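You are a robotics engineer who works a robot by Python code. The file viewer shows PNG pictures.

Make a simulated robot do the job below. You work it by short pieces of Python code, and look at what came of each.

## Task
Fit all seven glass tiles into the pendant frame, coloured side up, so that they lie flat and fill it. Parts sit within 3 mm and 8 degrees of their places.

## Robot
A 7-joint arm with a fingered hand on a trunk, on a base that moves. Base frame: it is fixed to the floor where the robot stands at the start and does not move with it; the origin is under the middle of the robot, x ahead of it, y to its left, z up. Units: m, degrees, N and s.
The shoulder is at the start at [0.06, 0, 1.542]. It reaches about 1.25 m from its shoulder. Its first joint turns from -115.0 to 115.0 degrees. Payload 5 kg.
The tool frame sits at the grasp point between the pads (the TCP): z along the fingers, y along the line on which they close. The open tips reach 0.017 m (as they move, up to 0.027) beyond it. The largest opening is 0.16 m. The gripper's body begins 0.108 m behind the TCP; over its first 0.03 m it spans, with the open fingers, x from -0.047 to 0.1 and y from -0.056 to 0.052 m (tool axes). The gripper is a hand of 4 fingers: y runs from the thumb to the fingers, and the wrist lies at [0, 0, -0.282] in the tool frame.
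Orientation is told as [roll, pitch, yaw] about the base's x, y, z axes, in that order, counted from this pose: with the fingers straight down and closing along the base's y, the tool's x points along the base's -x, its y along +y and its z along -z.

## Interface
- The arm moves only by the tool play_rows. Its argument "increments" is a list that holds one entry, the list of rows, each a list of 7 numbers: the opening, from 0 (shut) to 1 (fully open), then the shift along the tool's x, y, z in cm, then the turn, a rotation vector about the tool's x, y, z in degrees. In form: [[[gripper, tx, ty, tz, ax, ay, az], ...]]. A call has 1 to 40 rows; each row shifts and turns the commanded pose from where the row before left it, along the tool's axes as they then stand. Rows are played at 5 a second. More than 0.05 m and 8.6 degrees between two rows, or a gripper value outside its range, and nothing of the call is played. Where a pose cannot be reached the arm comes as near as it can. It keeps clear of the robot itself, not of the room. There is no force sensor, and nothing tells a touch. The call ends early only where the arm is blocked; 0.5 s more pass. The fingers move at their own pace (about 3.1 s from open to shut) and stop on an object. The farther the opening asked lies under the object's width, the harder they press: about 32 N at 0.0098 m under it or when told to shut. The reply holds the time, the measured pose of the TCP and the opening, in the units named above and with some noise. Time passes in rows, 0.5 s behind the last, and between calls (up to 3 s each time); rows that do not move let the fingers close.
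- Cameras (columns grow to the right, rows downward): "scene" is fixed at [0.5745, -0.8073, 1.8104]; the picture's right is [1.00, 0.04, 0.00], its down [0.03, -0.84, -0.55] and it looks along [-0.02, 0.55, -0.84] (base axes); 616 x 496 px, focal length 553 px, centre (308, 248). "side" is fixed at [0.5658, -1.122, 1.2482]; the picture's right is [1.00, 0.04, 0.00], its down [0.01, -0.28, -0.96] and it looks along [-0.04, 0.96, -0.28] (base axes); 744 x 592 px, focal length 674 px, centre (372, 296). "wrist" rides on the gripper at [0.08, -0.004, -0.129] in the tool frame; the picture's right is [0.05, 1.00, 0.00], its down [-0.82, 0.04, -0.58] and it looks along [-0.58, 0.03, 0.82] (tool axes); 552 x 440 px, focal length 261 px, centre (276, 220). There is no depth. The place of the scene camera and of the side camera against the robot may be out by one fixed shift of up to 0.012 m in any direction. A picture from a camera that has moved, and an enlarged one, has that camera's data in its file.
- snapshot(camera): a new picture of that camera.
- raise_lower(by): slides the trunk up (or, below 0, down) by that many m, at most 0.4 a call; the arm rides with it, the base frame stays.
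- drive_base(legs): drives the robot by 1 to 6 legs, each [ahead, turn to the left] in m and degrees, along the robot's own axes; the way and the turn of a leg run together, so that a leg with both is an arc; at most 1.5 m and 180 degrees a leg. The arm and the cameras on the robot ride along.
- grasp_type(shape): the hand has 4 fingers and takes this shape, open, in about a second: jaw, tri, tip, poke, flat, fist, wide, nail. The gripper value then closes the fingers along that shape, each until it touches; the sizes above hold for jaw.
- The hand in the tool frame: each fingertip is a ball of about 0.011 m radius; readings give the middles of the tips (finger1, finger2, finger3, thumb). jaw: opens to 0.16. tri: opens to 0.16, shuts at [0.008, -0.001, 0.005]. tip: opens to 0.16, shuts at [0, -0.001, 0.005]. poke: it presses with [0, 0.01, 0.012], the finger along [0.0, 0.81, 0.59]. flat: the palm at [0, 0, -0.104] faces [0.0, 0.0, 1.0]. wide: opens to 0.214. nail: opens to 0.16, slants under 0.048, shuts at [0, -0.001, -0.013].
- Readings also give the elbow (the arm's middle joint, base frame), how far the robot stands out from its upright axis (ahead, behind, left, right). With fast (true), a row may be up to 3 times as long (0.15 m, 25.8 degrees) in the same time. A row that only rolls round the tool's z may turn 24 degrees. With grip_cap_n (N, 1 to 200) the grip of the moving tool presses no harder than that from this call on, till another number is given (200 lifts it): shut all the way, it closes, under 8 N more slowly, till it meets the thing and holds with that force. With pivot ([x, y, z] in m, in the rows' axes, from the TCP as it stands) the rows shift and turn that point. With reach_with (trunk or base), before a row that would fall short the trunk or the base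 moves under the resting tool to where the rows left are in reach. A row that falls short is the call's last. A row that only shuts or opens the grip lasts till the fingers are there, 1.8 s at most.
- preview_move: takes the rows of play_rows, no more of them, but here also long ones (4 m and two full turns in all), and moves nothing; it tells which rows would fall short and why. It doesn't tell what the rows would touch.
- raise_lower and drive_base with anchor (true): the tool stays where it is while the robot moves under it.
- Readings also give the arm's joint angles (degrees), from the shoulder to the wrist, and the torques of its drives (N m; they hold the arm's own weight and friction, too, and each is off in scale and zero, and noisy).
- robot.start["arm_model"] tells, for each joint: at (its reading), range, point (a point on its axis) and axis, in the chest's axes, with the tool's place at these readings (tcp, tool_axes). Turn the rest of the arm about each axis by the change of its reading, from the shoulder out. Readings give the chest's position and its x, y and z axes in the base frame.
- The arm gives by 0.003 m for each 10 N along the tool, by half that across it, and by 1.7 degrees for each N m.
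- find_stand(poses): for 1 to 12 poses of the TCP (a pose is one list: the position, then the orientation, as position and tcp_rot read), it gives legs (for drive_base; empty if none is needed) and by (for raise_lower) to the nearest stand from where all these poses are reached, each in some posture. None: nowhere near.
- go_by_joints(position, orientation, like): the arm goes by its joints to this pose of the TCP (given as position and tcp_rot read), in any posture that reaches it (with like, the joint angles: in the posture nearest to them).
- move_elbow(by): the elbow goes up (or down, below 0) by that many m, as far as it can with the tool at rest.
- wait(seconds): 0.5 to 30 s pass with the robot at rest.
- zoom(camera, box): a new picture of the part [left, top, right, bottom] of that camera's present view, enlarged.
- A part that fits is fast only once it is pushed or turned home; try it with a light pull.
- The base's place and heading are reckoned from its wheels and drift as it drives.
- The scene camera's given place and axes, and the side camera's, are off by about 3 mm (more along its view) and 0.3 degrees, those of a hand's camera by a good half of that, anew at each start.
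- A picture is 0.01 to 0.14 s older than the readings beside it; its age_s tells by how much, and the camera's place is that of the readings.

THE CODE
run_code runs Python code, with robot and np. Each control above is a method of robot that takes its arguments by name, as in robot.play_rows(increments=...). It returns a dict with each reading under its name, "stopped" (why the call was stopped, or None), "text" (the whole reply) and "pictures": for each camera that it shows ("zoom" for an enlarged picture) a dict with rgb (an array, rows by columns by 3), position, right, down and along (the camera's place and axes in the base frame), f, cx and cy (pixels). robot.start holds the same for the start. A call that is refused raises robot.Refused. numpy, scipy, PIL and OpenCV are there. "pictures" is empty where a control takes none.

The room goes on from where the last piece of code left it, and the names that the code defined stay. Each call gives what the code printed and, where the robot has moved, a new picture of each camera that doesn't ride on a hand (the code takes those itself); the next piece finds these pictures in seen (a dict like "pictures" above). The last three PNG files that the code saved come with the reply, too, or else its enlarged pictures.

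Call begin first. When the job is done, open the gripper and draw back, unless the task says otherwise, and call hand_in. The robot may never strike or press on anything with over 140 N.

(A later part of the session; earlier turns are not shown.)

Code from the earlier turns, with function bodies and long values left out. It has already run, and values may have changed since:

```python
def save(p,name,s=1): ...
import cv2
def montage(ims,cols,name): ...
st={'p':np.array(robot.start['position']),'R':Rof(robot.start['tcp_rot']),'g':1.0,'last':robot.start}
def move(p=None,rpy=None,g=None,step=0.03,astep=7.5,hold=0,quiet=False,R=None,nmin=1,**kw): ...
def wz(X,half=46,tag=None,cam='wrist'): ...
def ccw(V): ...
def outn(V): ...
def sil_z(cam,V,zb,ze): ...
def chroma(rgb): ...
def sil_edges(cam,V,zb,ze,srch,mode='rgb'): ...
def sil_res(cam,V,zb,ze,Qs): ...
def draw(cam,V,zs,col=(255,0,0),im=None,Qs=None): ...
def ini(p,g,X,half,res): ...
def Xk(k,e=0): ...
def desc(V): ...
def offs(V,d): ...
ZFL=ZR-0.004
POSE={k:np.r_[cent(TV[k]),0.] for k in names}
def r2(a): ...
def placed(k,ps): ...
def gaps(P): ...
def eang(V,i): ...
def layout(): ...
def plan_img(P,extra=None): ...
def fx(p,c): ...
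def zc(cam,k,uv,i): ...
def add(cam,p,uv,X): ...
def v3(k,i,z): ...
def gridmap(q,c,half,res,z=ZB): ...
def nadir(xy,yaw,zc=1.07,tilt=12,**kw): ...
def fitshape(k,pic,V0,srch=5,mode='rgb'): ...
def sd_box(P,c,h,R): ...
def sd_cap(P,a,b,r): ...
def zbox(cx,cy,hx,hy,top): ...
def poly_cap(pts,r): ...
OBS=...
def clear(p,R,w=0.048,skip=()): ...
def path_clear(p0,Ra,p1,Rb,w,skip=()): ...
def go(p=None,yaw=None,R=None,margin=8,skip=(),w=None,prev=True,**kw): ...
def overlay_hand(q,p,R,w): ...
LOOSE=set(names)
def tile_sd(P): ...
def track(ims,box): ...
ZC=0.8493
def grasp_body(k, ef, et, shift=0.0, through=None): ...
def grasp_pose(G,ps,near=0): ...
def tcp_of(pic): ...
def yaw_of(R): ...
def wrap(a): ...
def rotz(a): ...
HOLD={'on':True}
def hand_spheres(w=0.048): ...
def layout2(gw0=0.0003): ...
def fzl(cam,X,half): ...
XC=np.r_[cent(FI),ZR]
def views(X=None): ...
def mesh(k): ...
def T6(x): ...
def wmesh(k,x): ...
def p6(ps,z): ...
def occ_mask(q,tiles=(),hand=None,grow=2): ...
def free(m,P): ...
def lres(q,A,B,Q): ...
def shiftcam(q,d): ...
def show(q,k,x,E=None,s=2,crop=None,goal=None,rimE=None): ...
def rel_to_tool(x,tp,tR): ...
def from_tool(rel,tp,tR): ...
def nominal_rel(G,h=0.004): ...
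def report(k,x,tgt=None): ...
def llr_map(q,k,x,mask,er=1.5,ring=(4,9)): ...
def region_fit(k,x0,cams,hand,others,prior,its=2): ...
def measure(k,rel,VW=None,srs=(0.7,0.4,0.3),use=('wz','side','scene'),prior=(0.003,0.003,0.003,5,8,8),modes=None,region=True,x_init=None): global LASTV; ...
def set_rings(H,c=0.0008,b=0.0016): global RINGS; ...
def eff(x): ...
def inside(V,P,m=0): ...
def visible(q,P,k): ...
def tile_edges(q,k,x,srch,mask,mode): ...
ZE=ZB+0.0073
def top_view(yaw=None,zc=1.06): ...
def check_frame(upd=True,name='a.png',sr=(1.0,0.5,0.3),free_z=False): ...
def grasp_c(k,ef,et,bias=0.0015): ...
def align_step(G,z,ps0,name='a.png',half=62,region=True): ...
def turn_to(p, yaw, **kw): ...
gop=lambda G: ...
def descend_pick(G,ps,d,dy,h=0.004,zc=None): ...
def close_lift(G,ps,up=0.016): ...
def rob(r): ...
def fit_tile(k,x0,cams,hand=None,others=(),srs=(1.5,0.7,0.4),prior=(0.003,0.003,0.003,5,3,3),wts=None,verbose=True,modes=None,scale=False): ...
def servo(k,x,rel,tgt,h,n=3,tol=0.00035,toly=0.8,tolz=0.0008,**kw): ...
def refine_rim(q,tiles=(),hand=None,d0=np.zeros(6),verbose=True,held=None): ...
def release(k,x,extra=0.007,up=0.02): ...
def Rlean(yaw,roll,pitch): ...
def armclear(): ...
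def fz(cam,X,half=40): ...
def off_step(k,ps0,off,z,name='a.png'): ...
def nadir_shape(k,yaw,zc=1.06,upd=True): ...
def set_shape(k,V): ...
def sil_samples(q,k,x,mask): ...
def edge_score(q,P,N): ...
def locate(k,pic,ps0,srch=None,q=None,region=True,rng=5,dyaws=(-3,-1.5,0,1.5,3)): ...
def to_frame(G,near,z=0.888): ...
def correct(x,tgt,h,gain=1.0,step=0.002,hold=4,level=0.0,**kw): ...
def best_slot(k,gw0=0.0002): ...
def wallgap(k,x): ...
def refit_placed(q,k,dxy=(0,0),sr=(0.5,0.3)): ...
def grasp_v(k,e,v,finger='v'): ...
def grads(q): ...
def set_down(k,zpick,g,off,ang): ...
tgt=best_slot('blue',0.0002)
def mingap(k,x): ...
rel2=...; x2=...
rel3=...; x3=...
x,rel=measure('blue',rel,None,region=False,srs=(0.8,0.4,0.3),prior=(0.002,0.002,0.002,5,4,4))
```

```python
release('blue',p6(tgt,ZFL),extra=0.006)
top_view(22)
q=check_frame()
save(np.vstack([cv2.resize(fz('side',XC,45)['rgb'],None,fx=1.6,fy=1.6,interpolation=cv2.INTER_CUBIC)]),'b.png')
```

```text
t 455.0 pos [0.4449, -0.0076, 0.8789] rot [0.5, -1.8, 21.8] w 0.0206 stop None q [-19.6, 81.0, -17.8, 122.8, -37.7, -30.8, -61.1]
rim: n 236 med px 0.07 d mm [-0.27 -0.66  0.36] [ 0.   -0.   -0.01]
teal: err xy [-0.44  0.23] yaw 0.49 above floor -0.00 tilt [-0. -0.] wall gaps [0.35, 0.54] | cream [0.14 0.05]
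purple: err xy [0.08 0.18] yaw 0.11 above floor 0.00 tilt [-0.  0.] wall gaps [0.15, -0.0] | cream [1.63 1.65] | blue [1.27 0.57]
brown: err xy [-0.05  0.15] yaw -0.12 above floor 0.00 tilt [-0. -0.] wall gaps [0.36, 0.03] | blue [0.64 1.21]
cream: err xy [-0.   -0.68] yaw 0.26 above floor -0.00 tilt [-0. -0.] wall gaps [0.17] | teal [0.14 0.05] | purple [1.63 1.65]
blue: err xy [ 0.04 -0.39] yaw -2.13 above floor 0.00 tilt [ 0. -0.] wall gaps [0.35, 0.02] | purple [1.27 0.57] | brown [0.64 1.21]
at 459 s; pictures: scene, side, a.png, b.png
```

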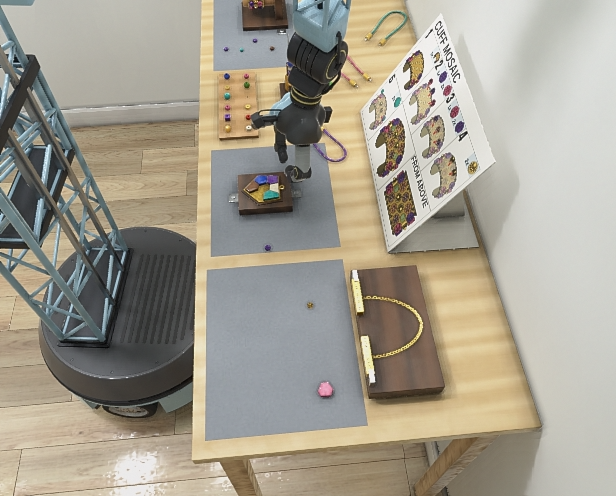

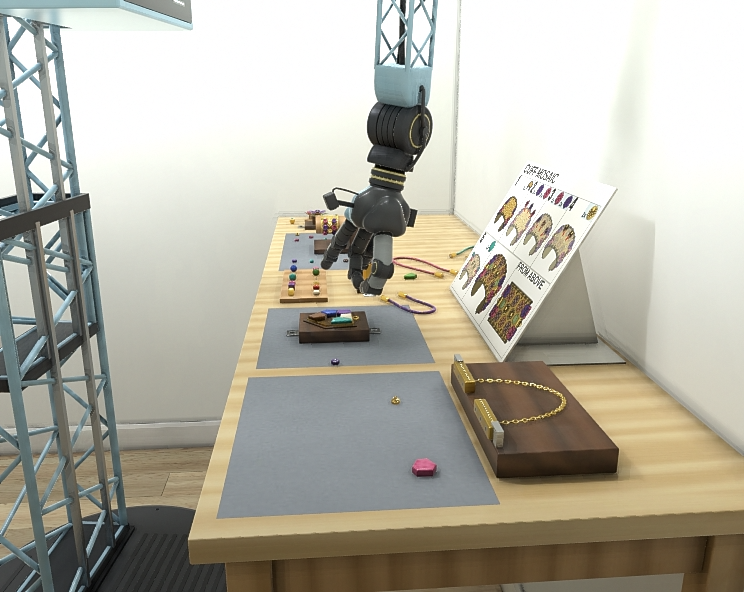

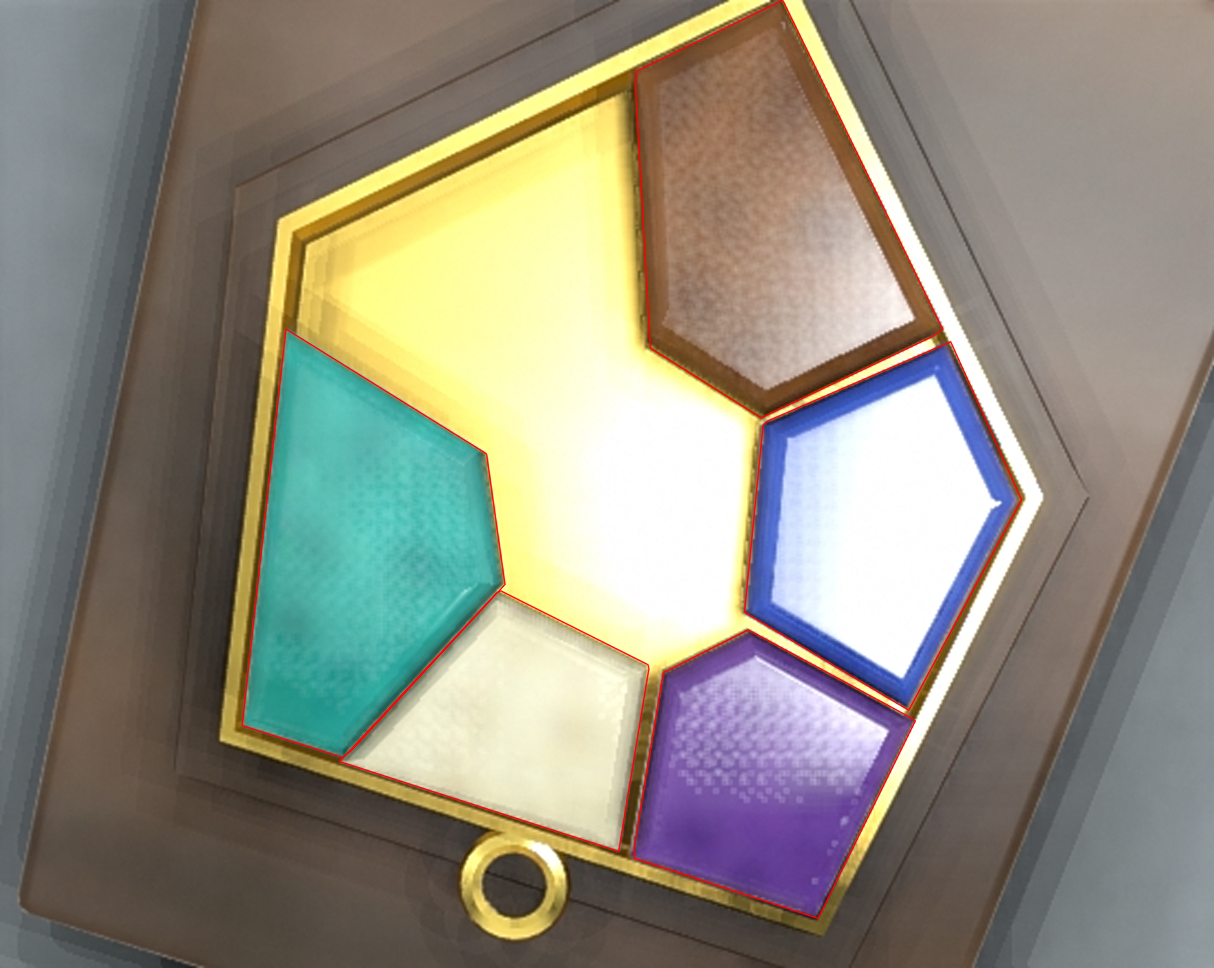

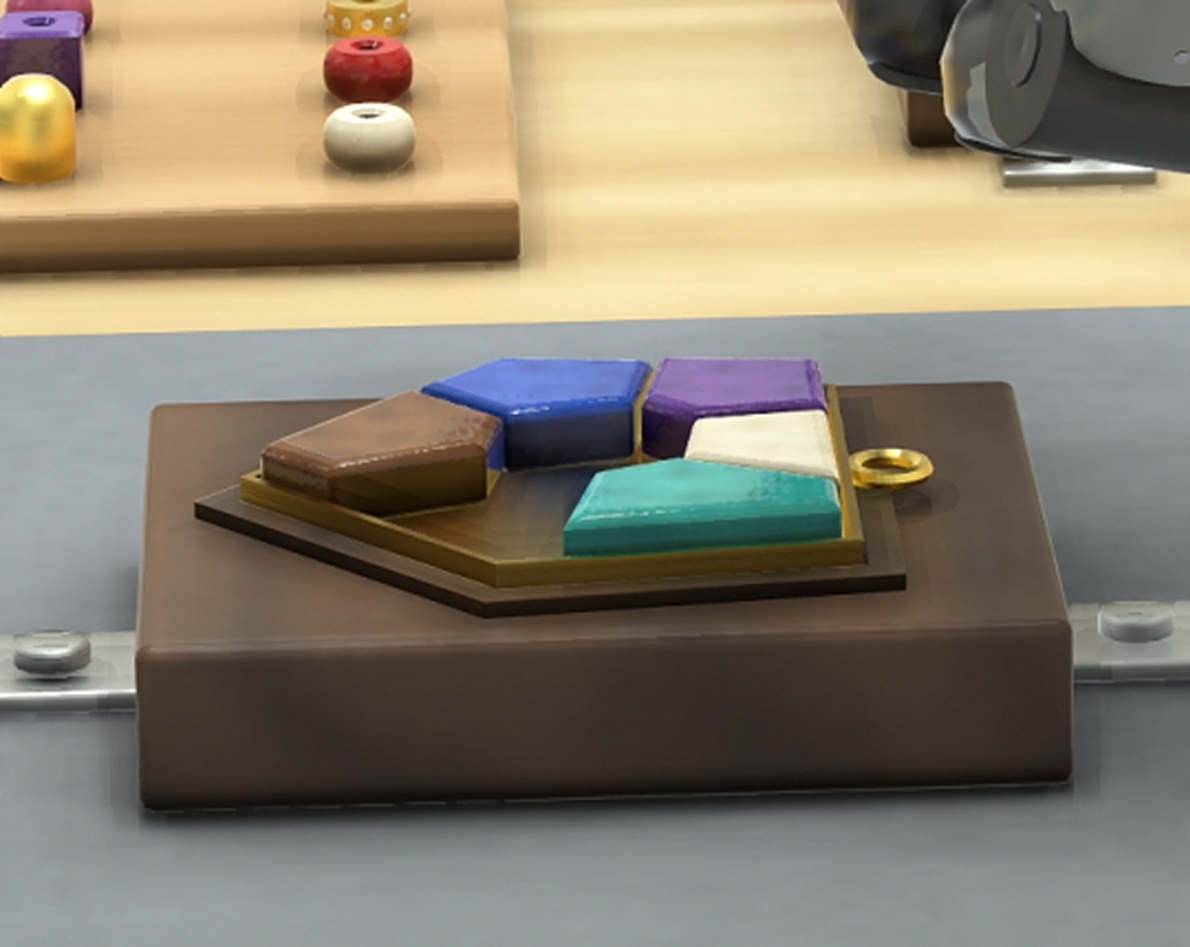

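```python
print(list(OBS), st['p'], st['last']['position'], yaw_of(st['R']), st['yaw'], HOLD)
G2=grasp_c('green',0,3,0.001);print(G2)
m,yaw=grasp_pose(G2,POSE['green'],58);print(m,yaw,gop(G2)*0.16)
Rg=Rlean(58,-3,4)
w=gop(G2)*0.16
for z in (0.853,0.86,0.88,0.9,0.95,1.0,1.05,1.09):
    print(z,clear(np.r_[m,z],Rg,w,skip=('green',))[:4])
print(path_clear(st['p'],st['R'],np.array([0.54,0,1.09]),Rg,w,())[:3])
print(path_clear(np.array([0.54,0,1.09]),Rg,np.r_[m,1.09],Rg,w,())[:3])
```

```text
['sign', 'signbase', 'signleg', 'wall', 'block', 'clamp', 'spike1', 'spike2', 'spikebase', 'beadtray', 'cuffbase', 'cuff', 'frameblock', 'pinkcord', 'pinkend1', 'pinkend2', 'purplecord', 'beads', 'table', 'tiles'] [ 0.49856272 -0.00994306  0.91457583] [0.5017, -0.0077, 0.9178] 22.0 22.56864851593346 {'on': False, 'sp': [(0.114, -0.007), (0.106, -0.002)]}
{'k': 'green', 'mid': array([0.00148575, 0.00035271]), 'ax': array([-0.88657287,  0.46258896]), 'w': np.float64(0.020887789839155943), 'lo': np.float64(-0.009888539059386544), 'hi': np.float64(0.00693051912961763), 's': np.float64(-0.001)}
[0.59491939 0.33313625] 62.44570515088739 0.028387789839155943
0.853 [(-2.9, 'tiles', 'tip'), (-0.4, 'table', 'tip'), (15.9, 'pinkend1', 'thumb'), (20.8, 'spikebase', 'spare')]
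0.86 [(2.7, 'tiles', 'tip'), (6.6, 'table', 'tip'), (19.1, 'pinkend1', 'thumb'), (23.2, 'spike2', 'spare')]
0.88 [(20.4, 'tiles', 'tip'), (23.7, 'spike2', 'spare'), (26.6, 'table', 'tip'), (30.9, 'spike1', 'cam')]
0.9 [(27.5, 'spike2', 'spare'), (32.1, 'spike1', 'cam'), (39.7, 'tiles', 'tip'), (46.6, 'table', 'tip')]
0.95 [(33.2, 'spike2', 'spare'), (56.4, 'spike1', 'cam'), (74.9, 'sign', 'thumb'), (89.2, 'tiles', 'tip')]
1.0 [(39.3, 'spike2', 'spare'), (93.7, 'spike1', 'spare'), (96.9, 'sign', 'thumb'), (139.0, 'tiles', 'tip')]
1.05 [(63.3, 'spike2', 'spare'), (110.6, 'spike1', 'tip'), (120.1, 'sign', 'thumb'), (165.4, 'signleg', 'thumb')]
1.09 [(91.4, 'spike2', 'sparetip'), (125.5, 'spike1', 'tip'), (139.1, 'sign', 'thumb'), (178.5, 'wall', 'wrist')]
[(40.2, 'frameblock', 'tip'), (55.3, 'beadtray', 'sparetip'), (57.4, 'table', 'sparetip')]
[(58.6, 'spike1', 'sparetip'), (59.4, 'spike2', 'sparetip'), (138.5, 'sign', 'thumb')]
at 459 s; pictures: none, as the robot has not moved
```

```python
Rg=Rlean(60,-3,4)
print(clear(np.r_[m,0.853],Rg,w,skip=('green','tiles','table'))[:4])
go([0.51,-0.01,0.98],quiet=True)
go([0.54,0,1.09],R=Rg,g=gop(G2),quiet=True);print(armclear())
go([*m,1.09],quiet=True);print(armclear())
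go([*m,0.96],hold=2,step=0.02);print(armclear());st['yaw']=60
s=robot.snapshot(camera='wrist')['pictures']['wrist'];save(cv2.resize(s['rgb'],None,fx=2,fy=2),'a.png')
save(montage([fz('scene',[0.56,0.33,0.93],100)['rgb'],fz('side',[0.56,0.33,0.93],100)['rgb']],2,'b.png') or np.zeros((2,2,3),np.uint8),'c.png') if False else montage([fz('scene',[0.56,0.33,0.93],70)['rgb'],fz('side',[0.56,0.33,0.93],80)['rgb']],2,'b.png')
```

```text
[(14.3, 'pinkend1', 'thumb'), (18.0, 'spikebase', 'spare'), (20.5, 'spike2', 'spare'), (30.0, 'pinkcord', 'thumb')]
{'sign': 0.326, 'wall': 0.279, 'spike1': 0.348, 'spike2': 0.396}
{'sign': 0.279, 'wall': 0.183, 'spike1': 0.311, 'spike2': 0.305}
t 466.4 pos [0.5963, 0.3335, 0.9633] rot [2.9, 4.0, 60.4] w 0.0264 stop None q [-11.0, 74.6, 27.0, 93.8, -56.9, 32.0, -76.7]
{'sign': 0.196, 'wall': 0.185, 'spike1': 0.198, 'spike2': 0.187}
at 466 s; pictures: scene, side, a.png, b.png
```

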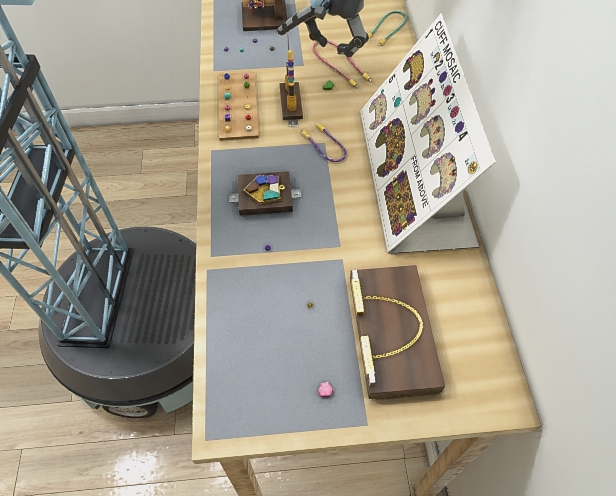

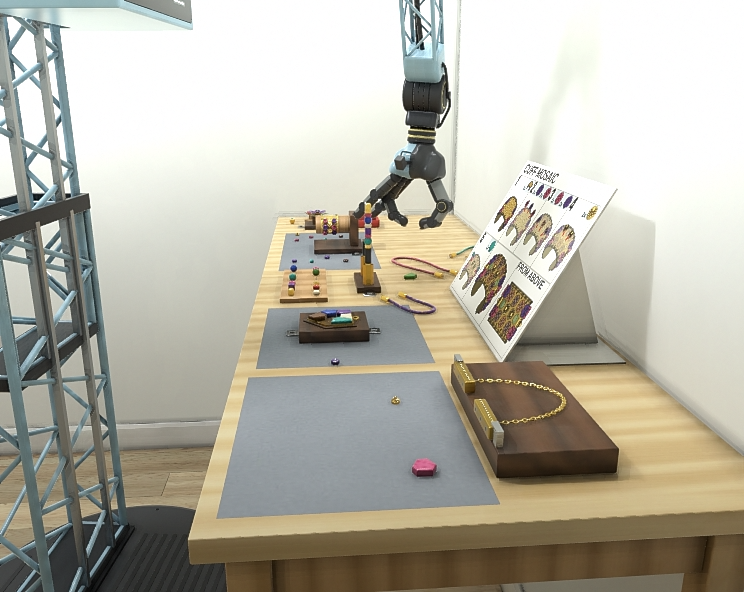

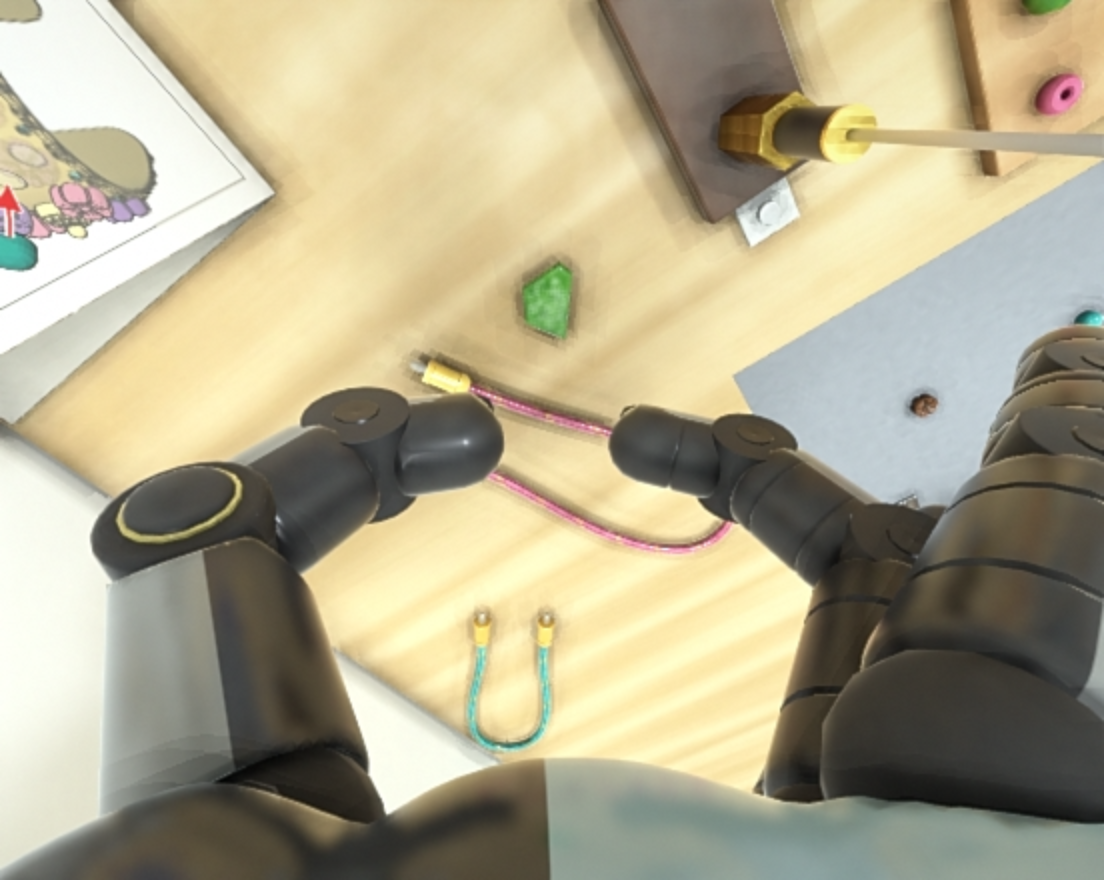

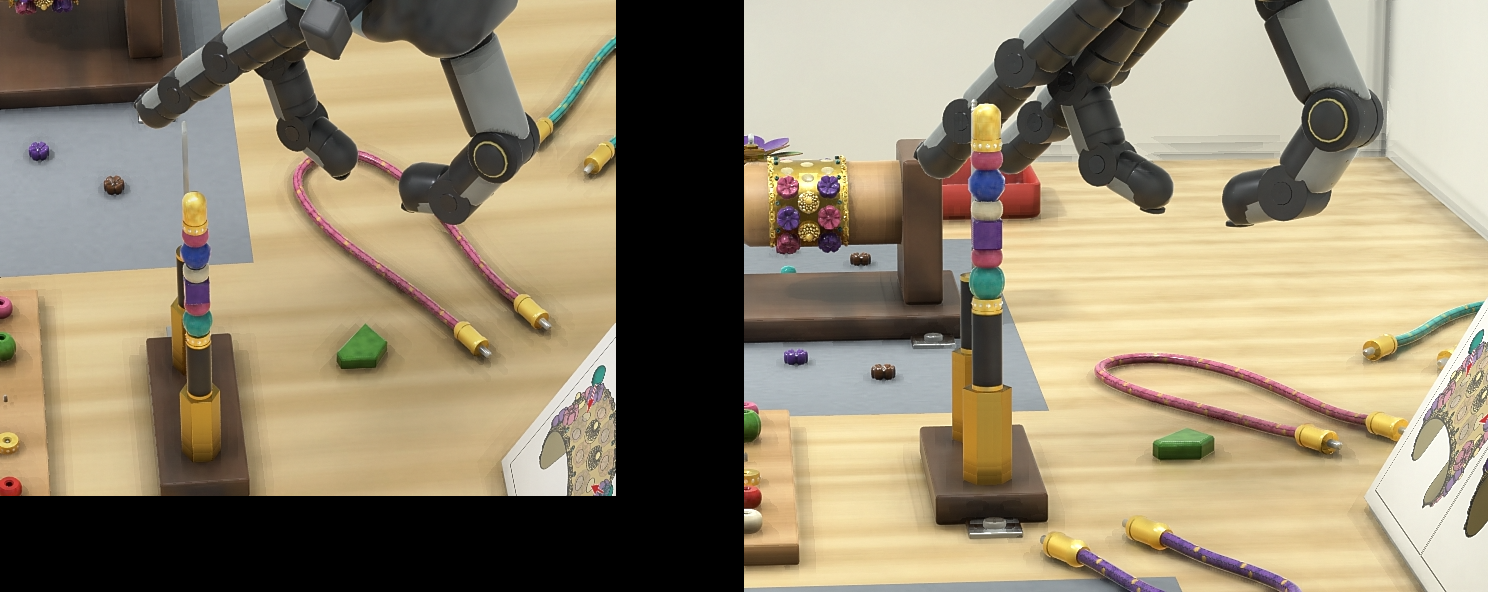

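```python
go([*m,0.895],hold=3,step=0.015);print(armclear())
ps,d=off_step('green',POSE['green'],G2['mid'],0.866)
montage([fz('scene',[0.56,0.33,0.90],70)['rgb'],fz('side',[0.56,0.33,0.93],80)['rgb']],2,'b.png')
s=robot.snapshot(camera='wrist')['pictures']['wrist'];save(cv2.resize(s['rgb'],None,fx=1.6,fy=1.6),'c.png');print(st['last']['fingertips'])
```

```text
t 468.2 pos [0.5971, 0.3359, 0.8975] rot [2.9, 4.0, 60.4] w 0.0264 stop None q [-12.9, 81.1, 24.9, 88.1, -57.9, 30.0, -76.9]
{'sign': 0.166, 'wall': 0.184, 'spike1': 0.15, 'spike2': 0.135}
tile [0.593  0.332  0.0495] fit 0.62 tcp [0.5974 0.3344 0.8967] err [ -2.9  -2.  -31.1]
[[0.0301, 0.1253, -0.0142], [0.0001, 0.0246, -0.0128], [-0.0301, 0.1218, -0.0128], [0.0003, -0.0266, -0.0135]]
at 468 s; pictures: scene, side, a.png, b.png, c.png
```

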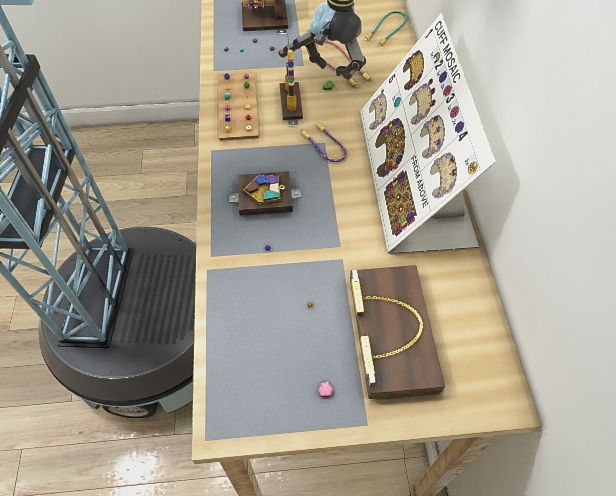

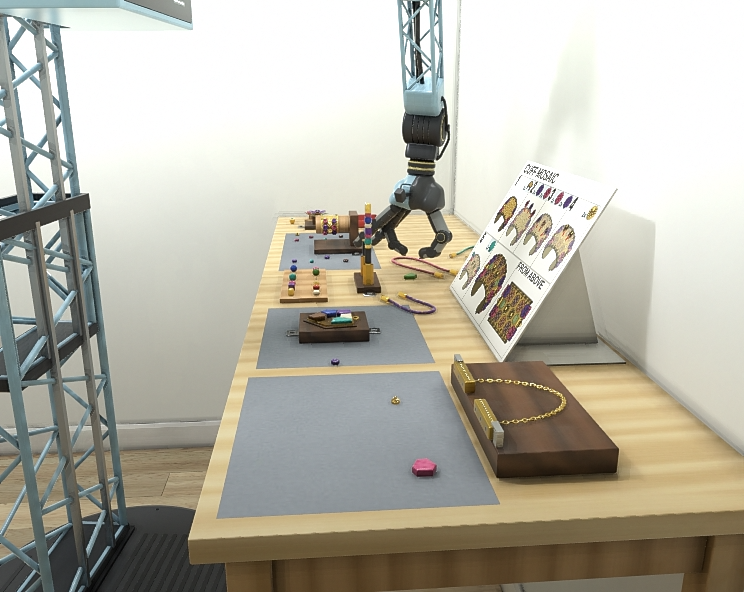

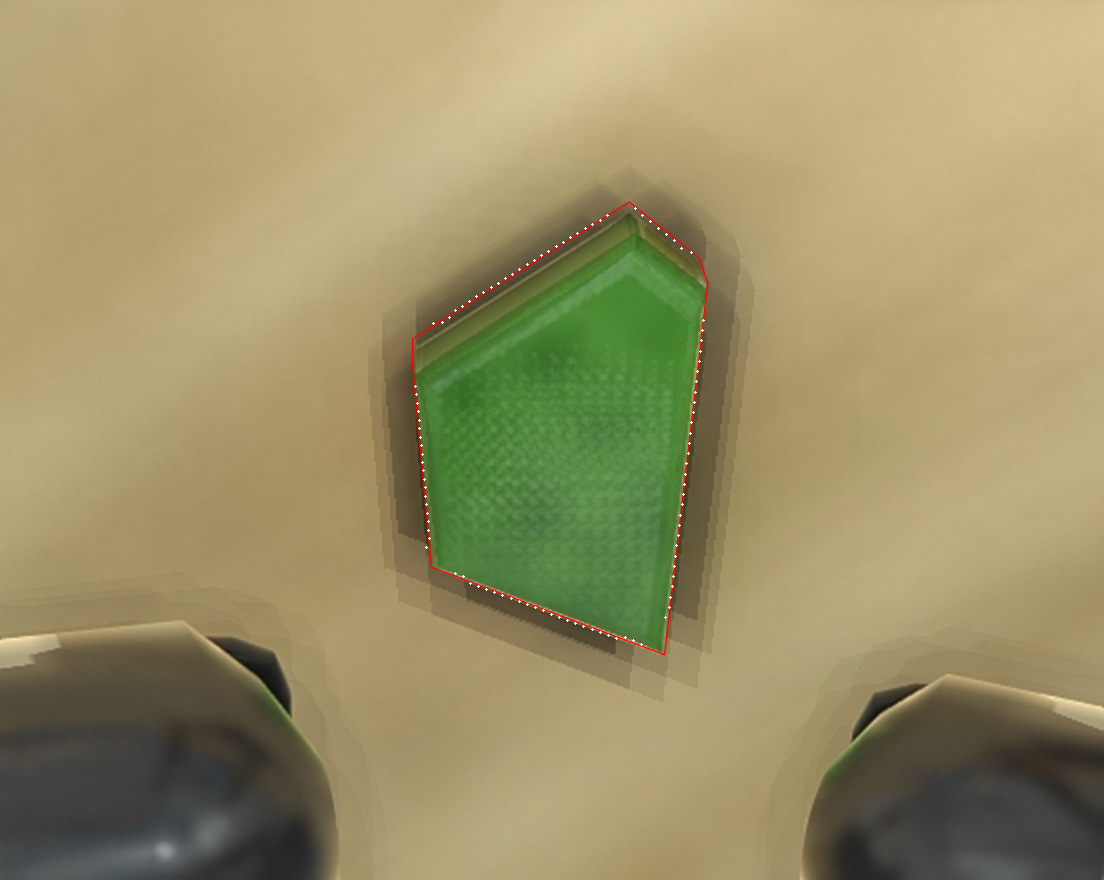

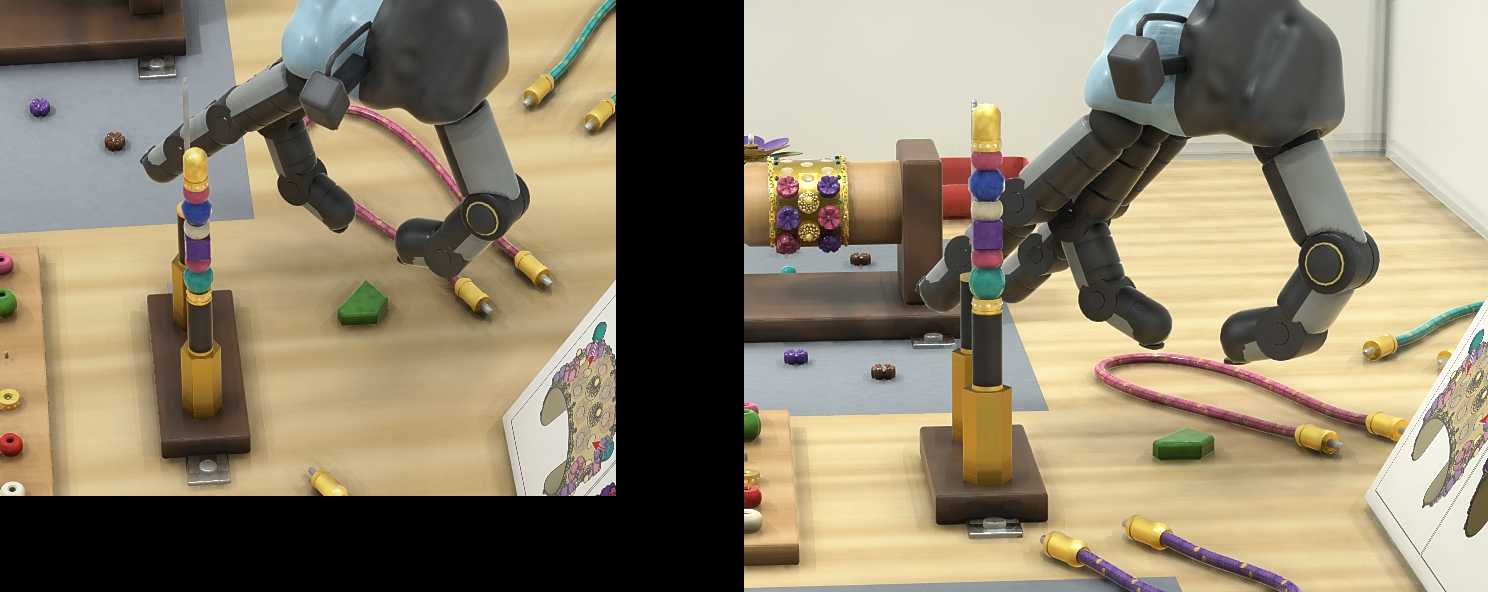

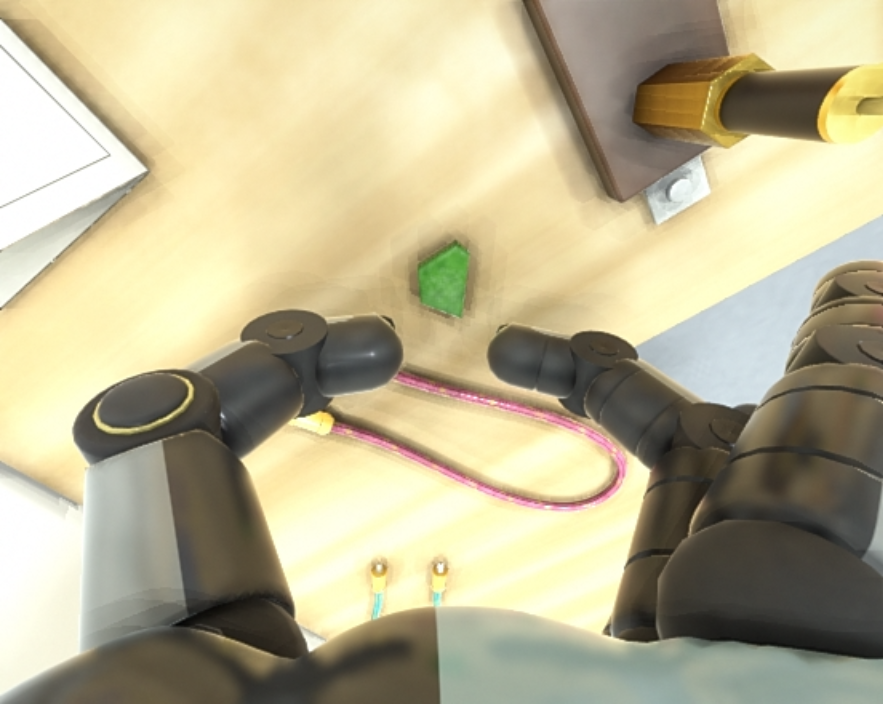

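```python
move(st['p']+d,step=0.008,hold=3,quiet=True)
ps,d=off_step('green',ps,G2['mid'],ZC+0.0075)
move(st['p']+d*[0.8,0.8,1],step=0.004,hold=3,quiet=True)
ps,d=off_step('green',ps,G2['mid'],ZC+0.0032)
montage([fz('scene',[0.57,0.33,0.87],50)['rgb'],fz('side',[0.585,0.33,0.87],45)['rgb']],2,'b.png')
```

```text
tile [0.5925 0.3323 0.1767] fit 0.36 tcp [0.593  0.3331 0.8664] err [  1.   -0.5 -10.3]
tile [0.5933 0.3326 0.0304] fit 0.28 tcp [0.596  0.3332 0.8565] err [-1.3 -0.3 -4.3]
at 471 s; pictures: scene, side, a.png, b.png
```

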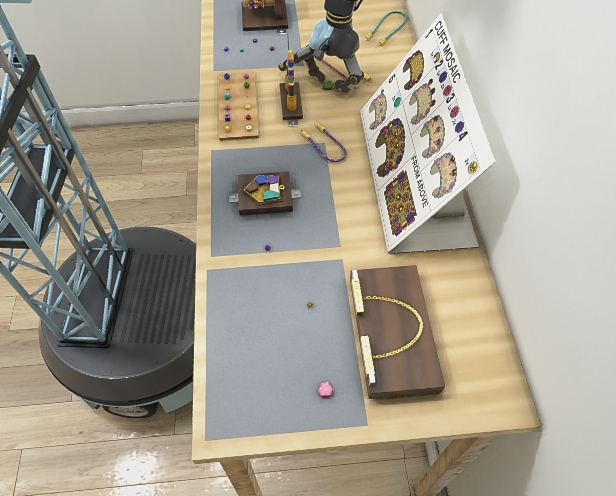

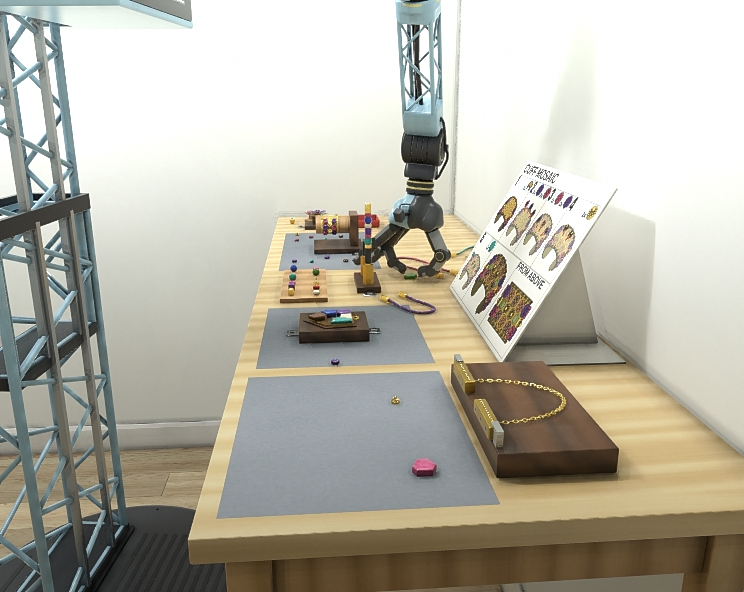

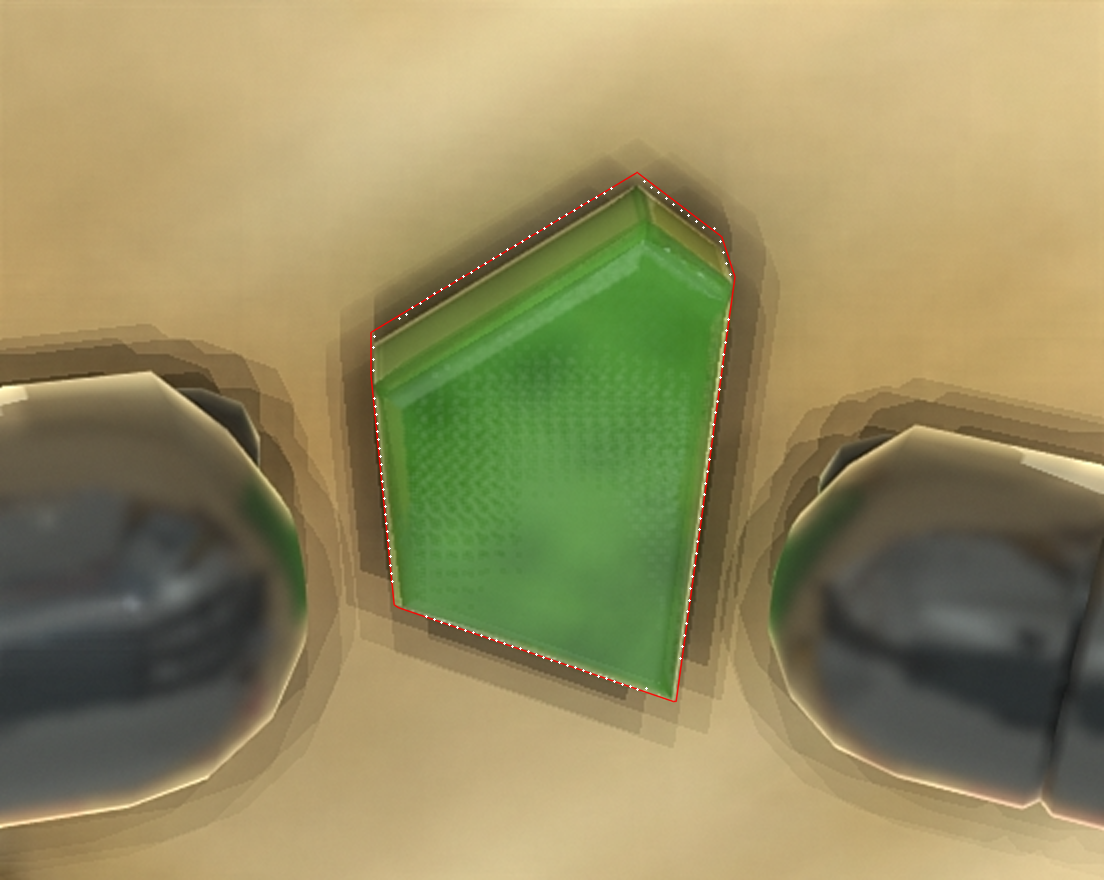

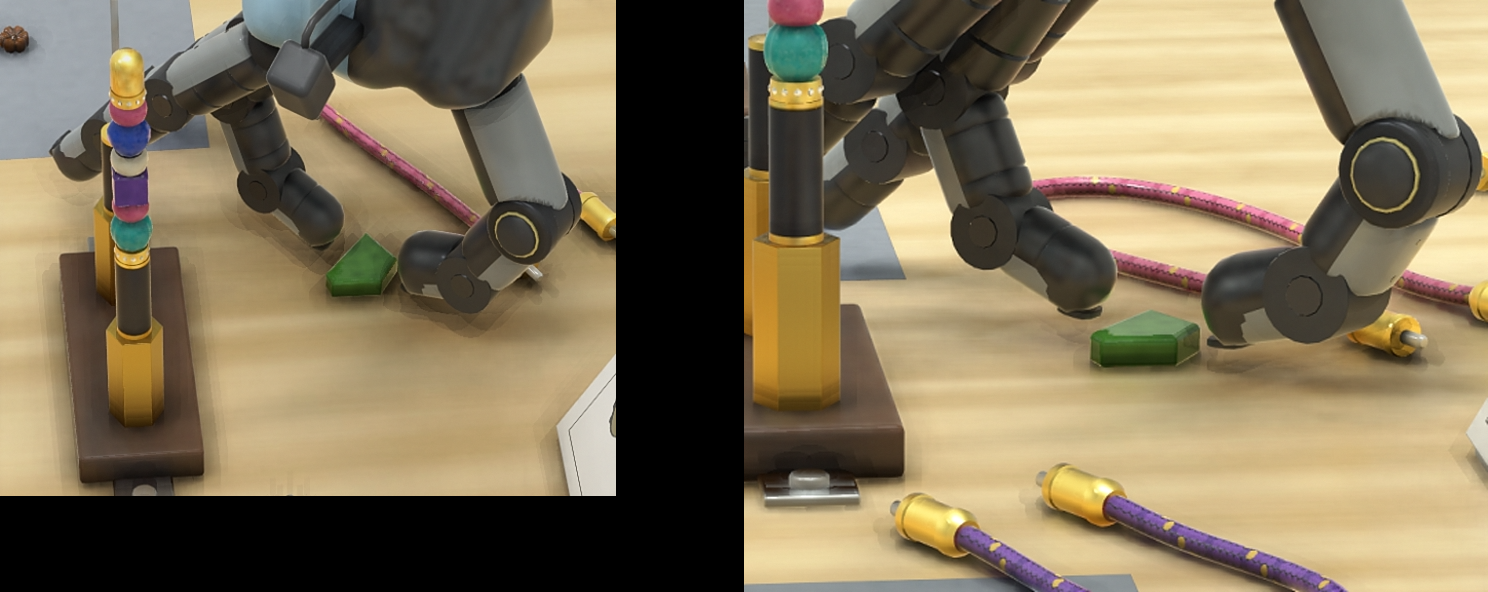

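```python
move(st['p']+d*[0.7,0.7,1]+[0,0,-0.0003],step=0.002,hold=3,quiet=True)
ps,d=off_step('green',ps,G2['mid'],ZC+0.0029)
print(st['last']['position'])
montage([fz('scene',[0.585,0.33,0.86],40)['rgb'],fz('side',[0.595,0.33,0.865],30)['rgb']],2,'b.png')
```

```text
tile [ 0.5926  0.3308 -0.0336] fit 0.47 tcp [0.5942 0.3306 0.8508] err [-0.1  0.6  1.1]
[0.5942, 0.3315, 0.8514]
at 472 s; pictures: scene, side, a.png, b.png
```

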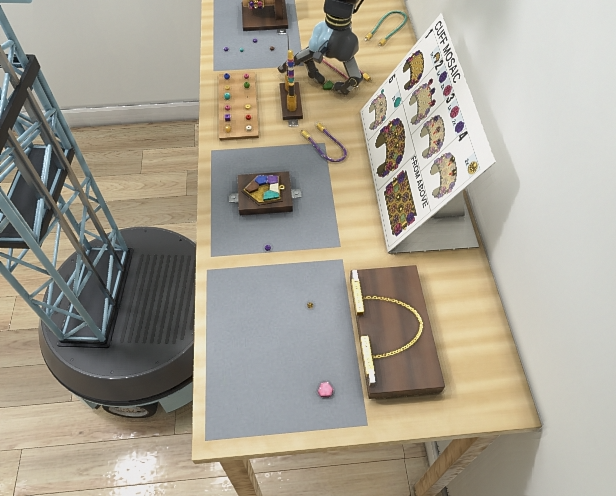

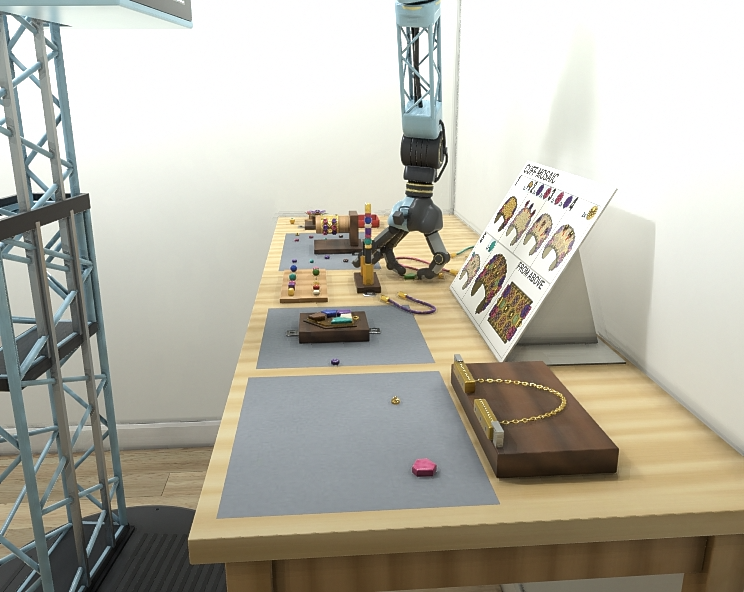

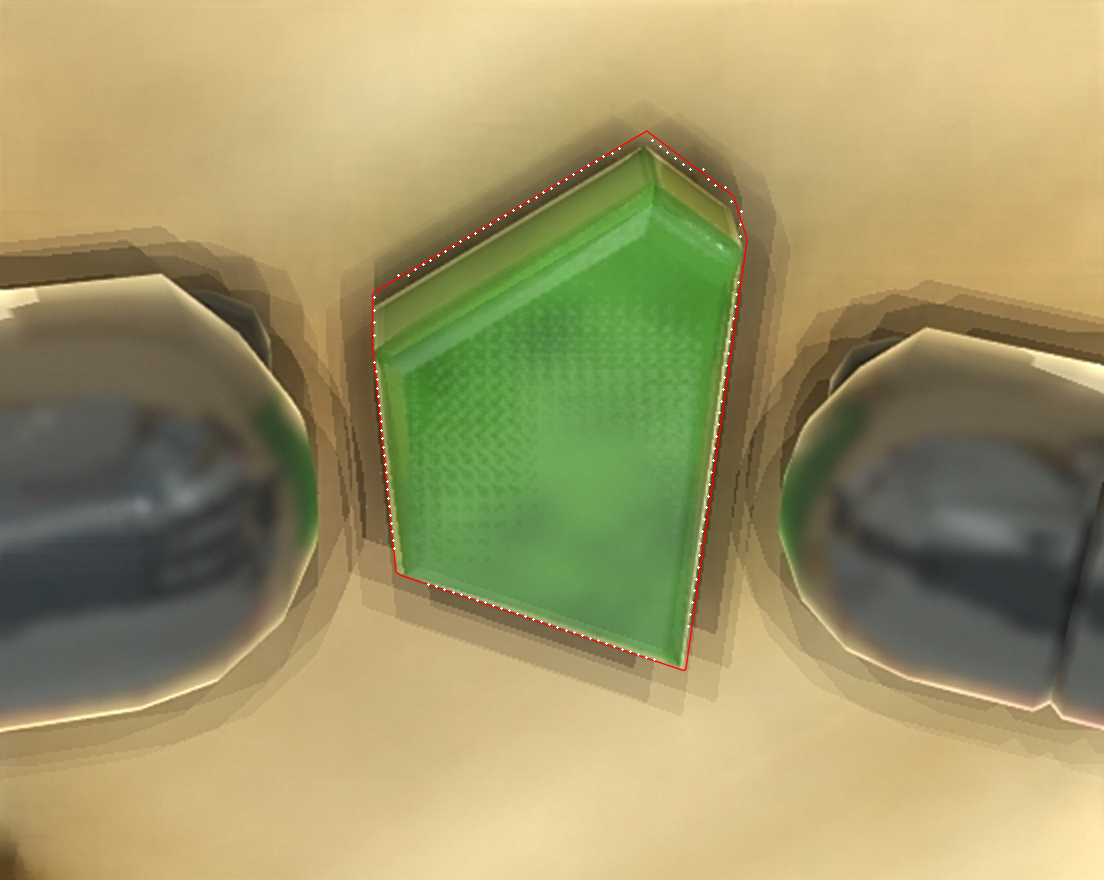

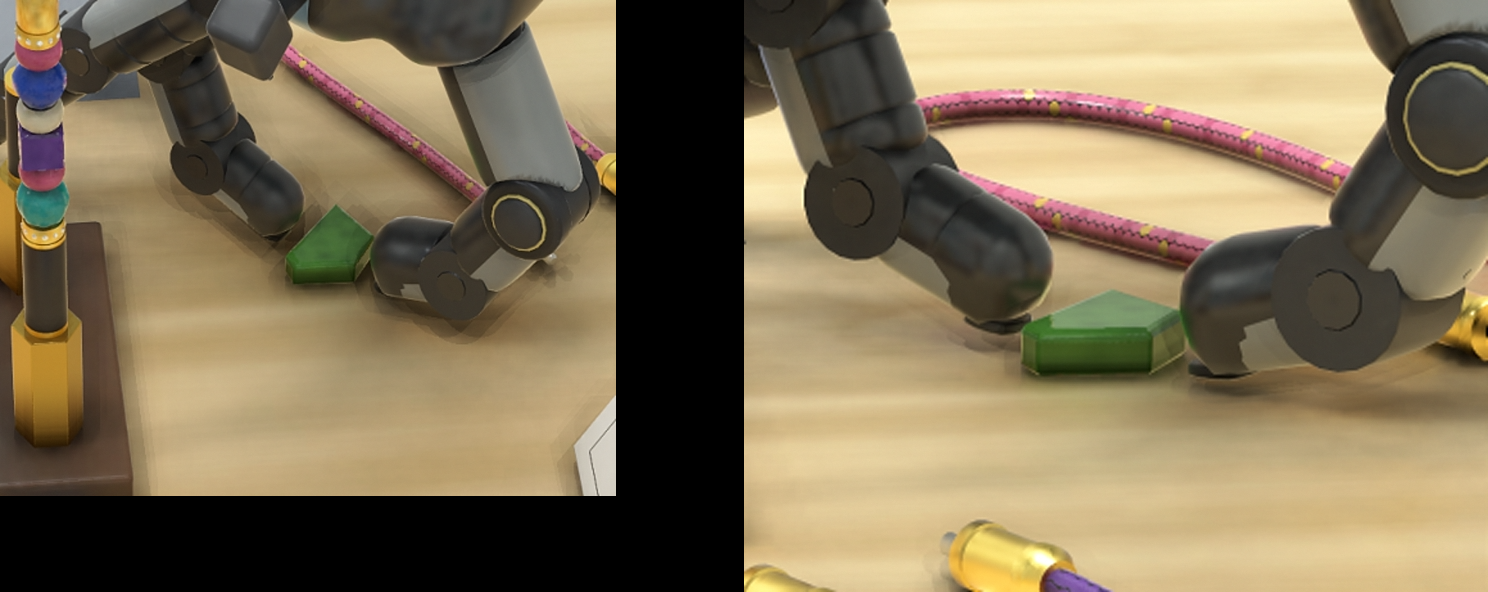

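```python
HOLD['on']=True
for z in (0.852,0.87,0.9,0.95,1.0,1.05):
    print(z,clear(np.array([0.5945,0.3315,z]),Rg,0.016,skip=('tiles',))[:3])
HOLD['on']=False
zpick=st['last']['position'][2]
close_lift(G2,ps);LOOSE.discard('green')
save(fz('side',[0.595,0.33,0.875],35)['rgb'],'c.png')
```

```text
0.852 [(-6.1, 'table', 'sparedrop'), (12.1, 'spikebase', 'sparedrop'), (16.7, 'pinkend1', 'thumb')]
0.87 [(11.9, 'table', 'sparedrop'), (13.3, 'spikebase', 'sparedrop'), (18.9, 'spike2', 'spare')]
0.9 [(23.0, 'spike2', 'spare'), (32.9, 'spikebase', 'sparedrop'), (33.1, 'spike1', 'cam')]
0.95 [(28.9, 'spike2', 'spare'), (57.1, 'spike1', 'cam'), (79.2, 'spikebase', 'sparedrop')]
1.0 [(34.5, 'spike2', 'spare'), (89.5, 'spike1', 'spare'), (102.1, 'sign', 'thumb')]
1.05 [(45.3, 'spike2', 'sparedrop'), (102.9, 'spike1', 'sparedrop'), (125.1, 'sign', 'thumb')]
t 474.6 pos [0.5927, 0.3327, 0.8507] rot [2.9, 4.0, 60.4] w 0.0142 stop None q [-13.3, 86.2, 24.4, 84.0, -60.2, 29.2, -76.3]
[[0.0311, 0.1165, -0.0083], [0.0005, 0.0165, -0.012], [-0.0296, 0.1152, -0.0072], [-0.0003, -0.0224, -0.0141]]
t 476.2 pos [0.5943, 0.3309, 0.8674] rot [2.9, 4.0, 60.4] w 0.0121 stop None q [-13.0, 84.6, 24.7, 85.4, -59.8, 29.6, -76.4]
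[[0.0304, 0.1067, -0.0027], [0.0001, 0.0172, -0.0104], [-0.0296, 0.1055, -0.0006], [-0.0002, -0.0207, -0.0145]]
at 476 s; pictures: scene, side, b.png, c.png
```

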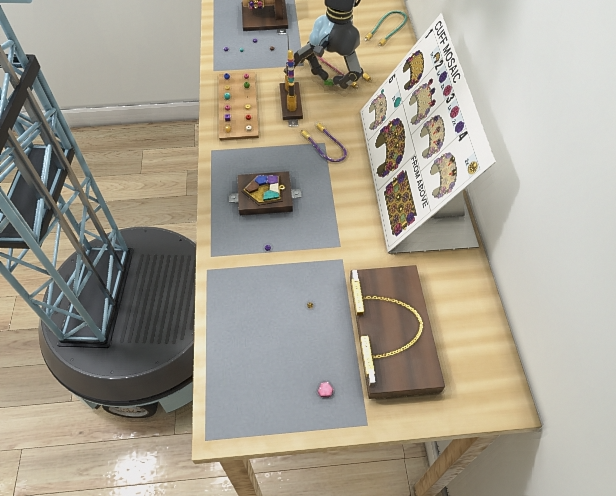

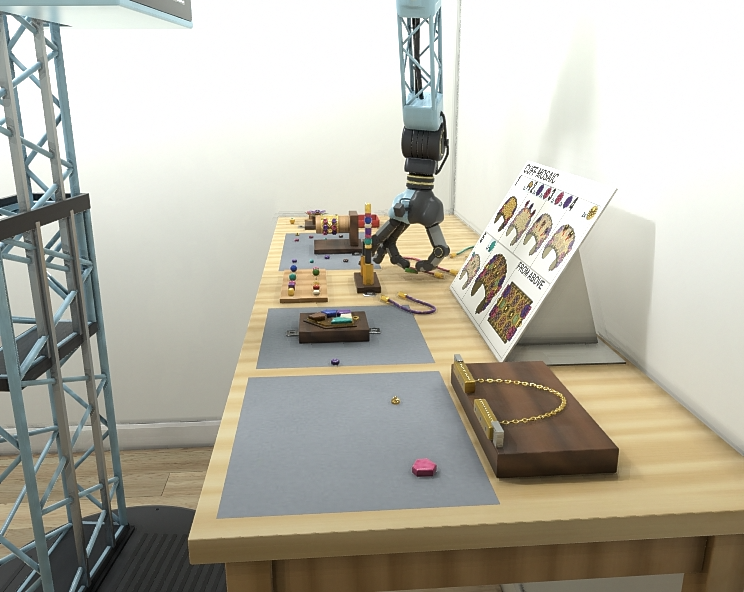

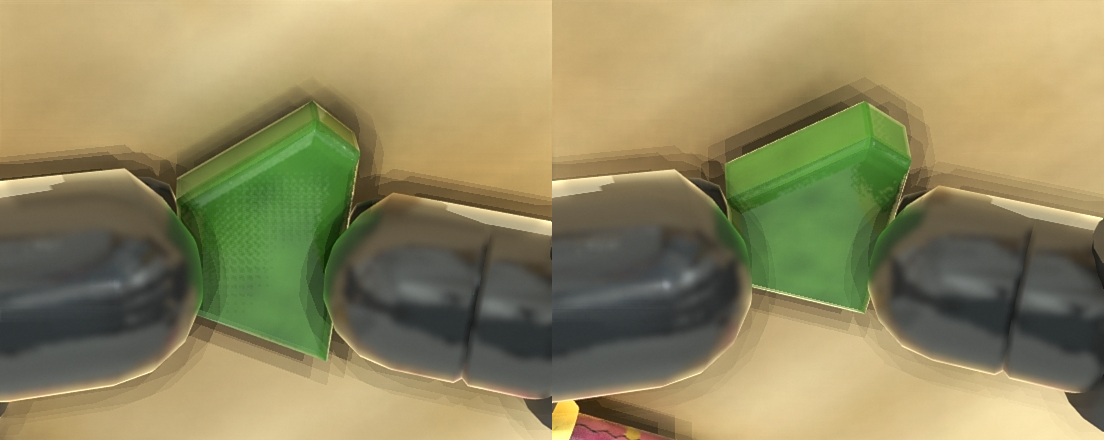

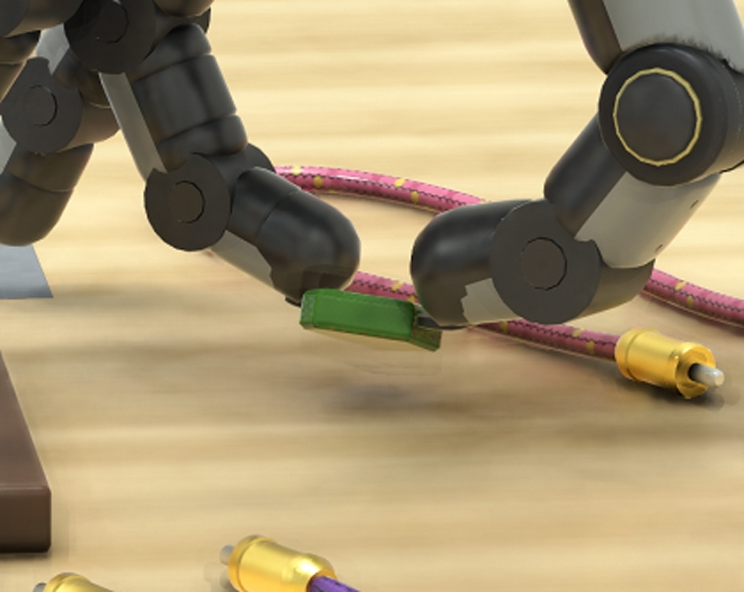

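```python
a=wz([*ps[:2],ZE+0.016],half=62,tag='l1');sa=fz('side',[0.595,0.33,0.872],22)
r=move(hold=8);print(r['fingertips'])
b=wz([*ps[:2],ZE+0.016],half=62,tag='l2');sb=fz('side',[0.595,0.33,0.872],22)
montage([a['rgb'],b['rgb'],sa['rgb'],sb['rgb']],2,'b.png')
```

```text
t 478.1 pos [0.5944, 0.3309, 0.8674] rot [2.9, 4.0, 60.4] w 0.0123 stop None q [-13.0, 84.6, 24.7, 85.4, -59.8, 29.6, -76.4]
[[0.0304, 0.1056, -0.002], [0.0004, 0.0158, -0.0113], [-0.0294, 0.1051, -0.0008], [-0.0002, -0.0207, -0.0145]]
at 478 s; pictures: scene, side, b.png
```

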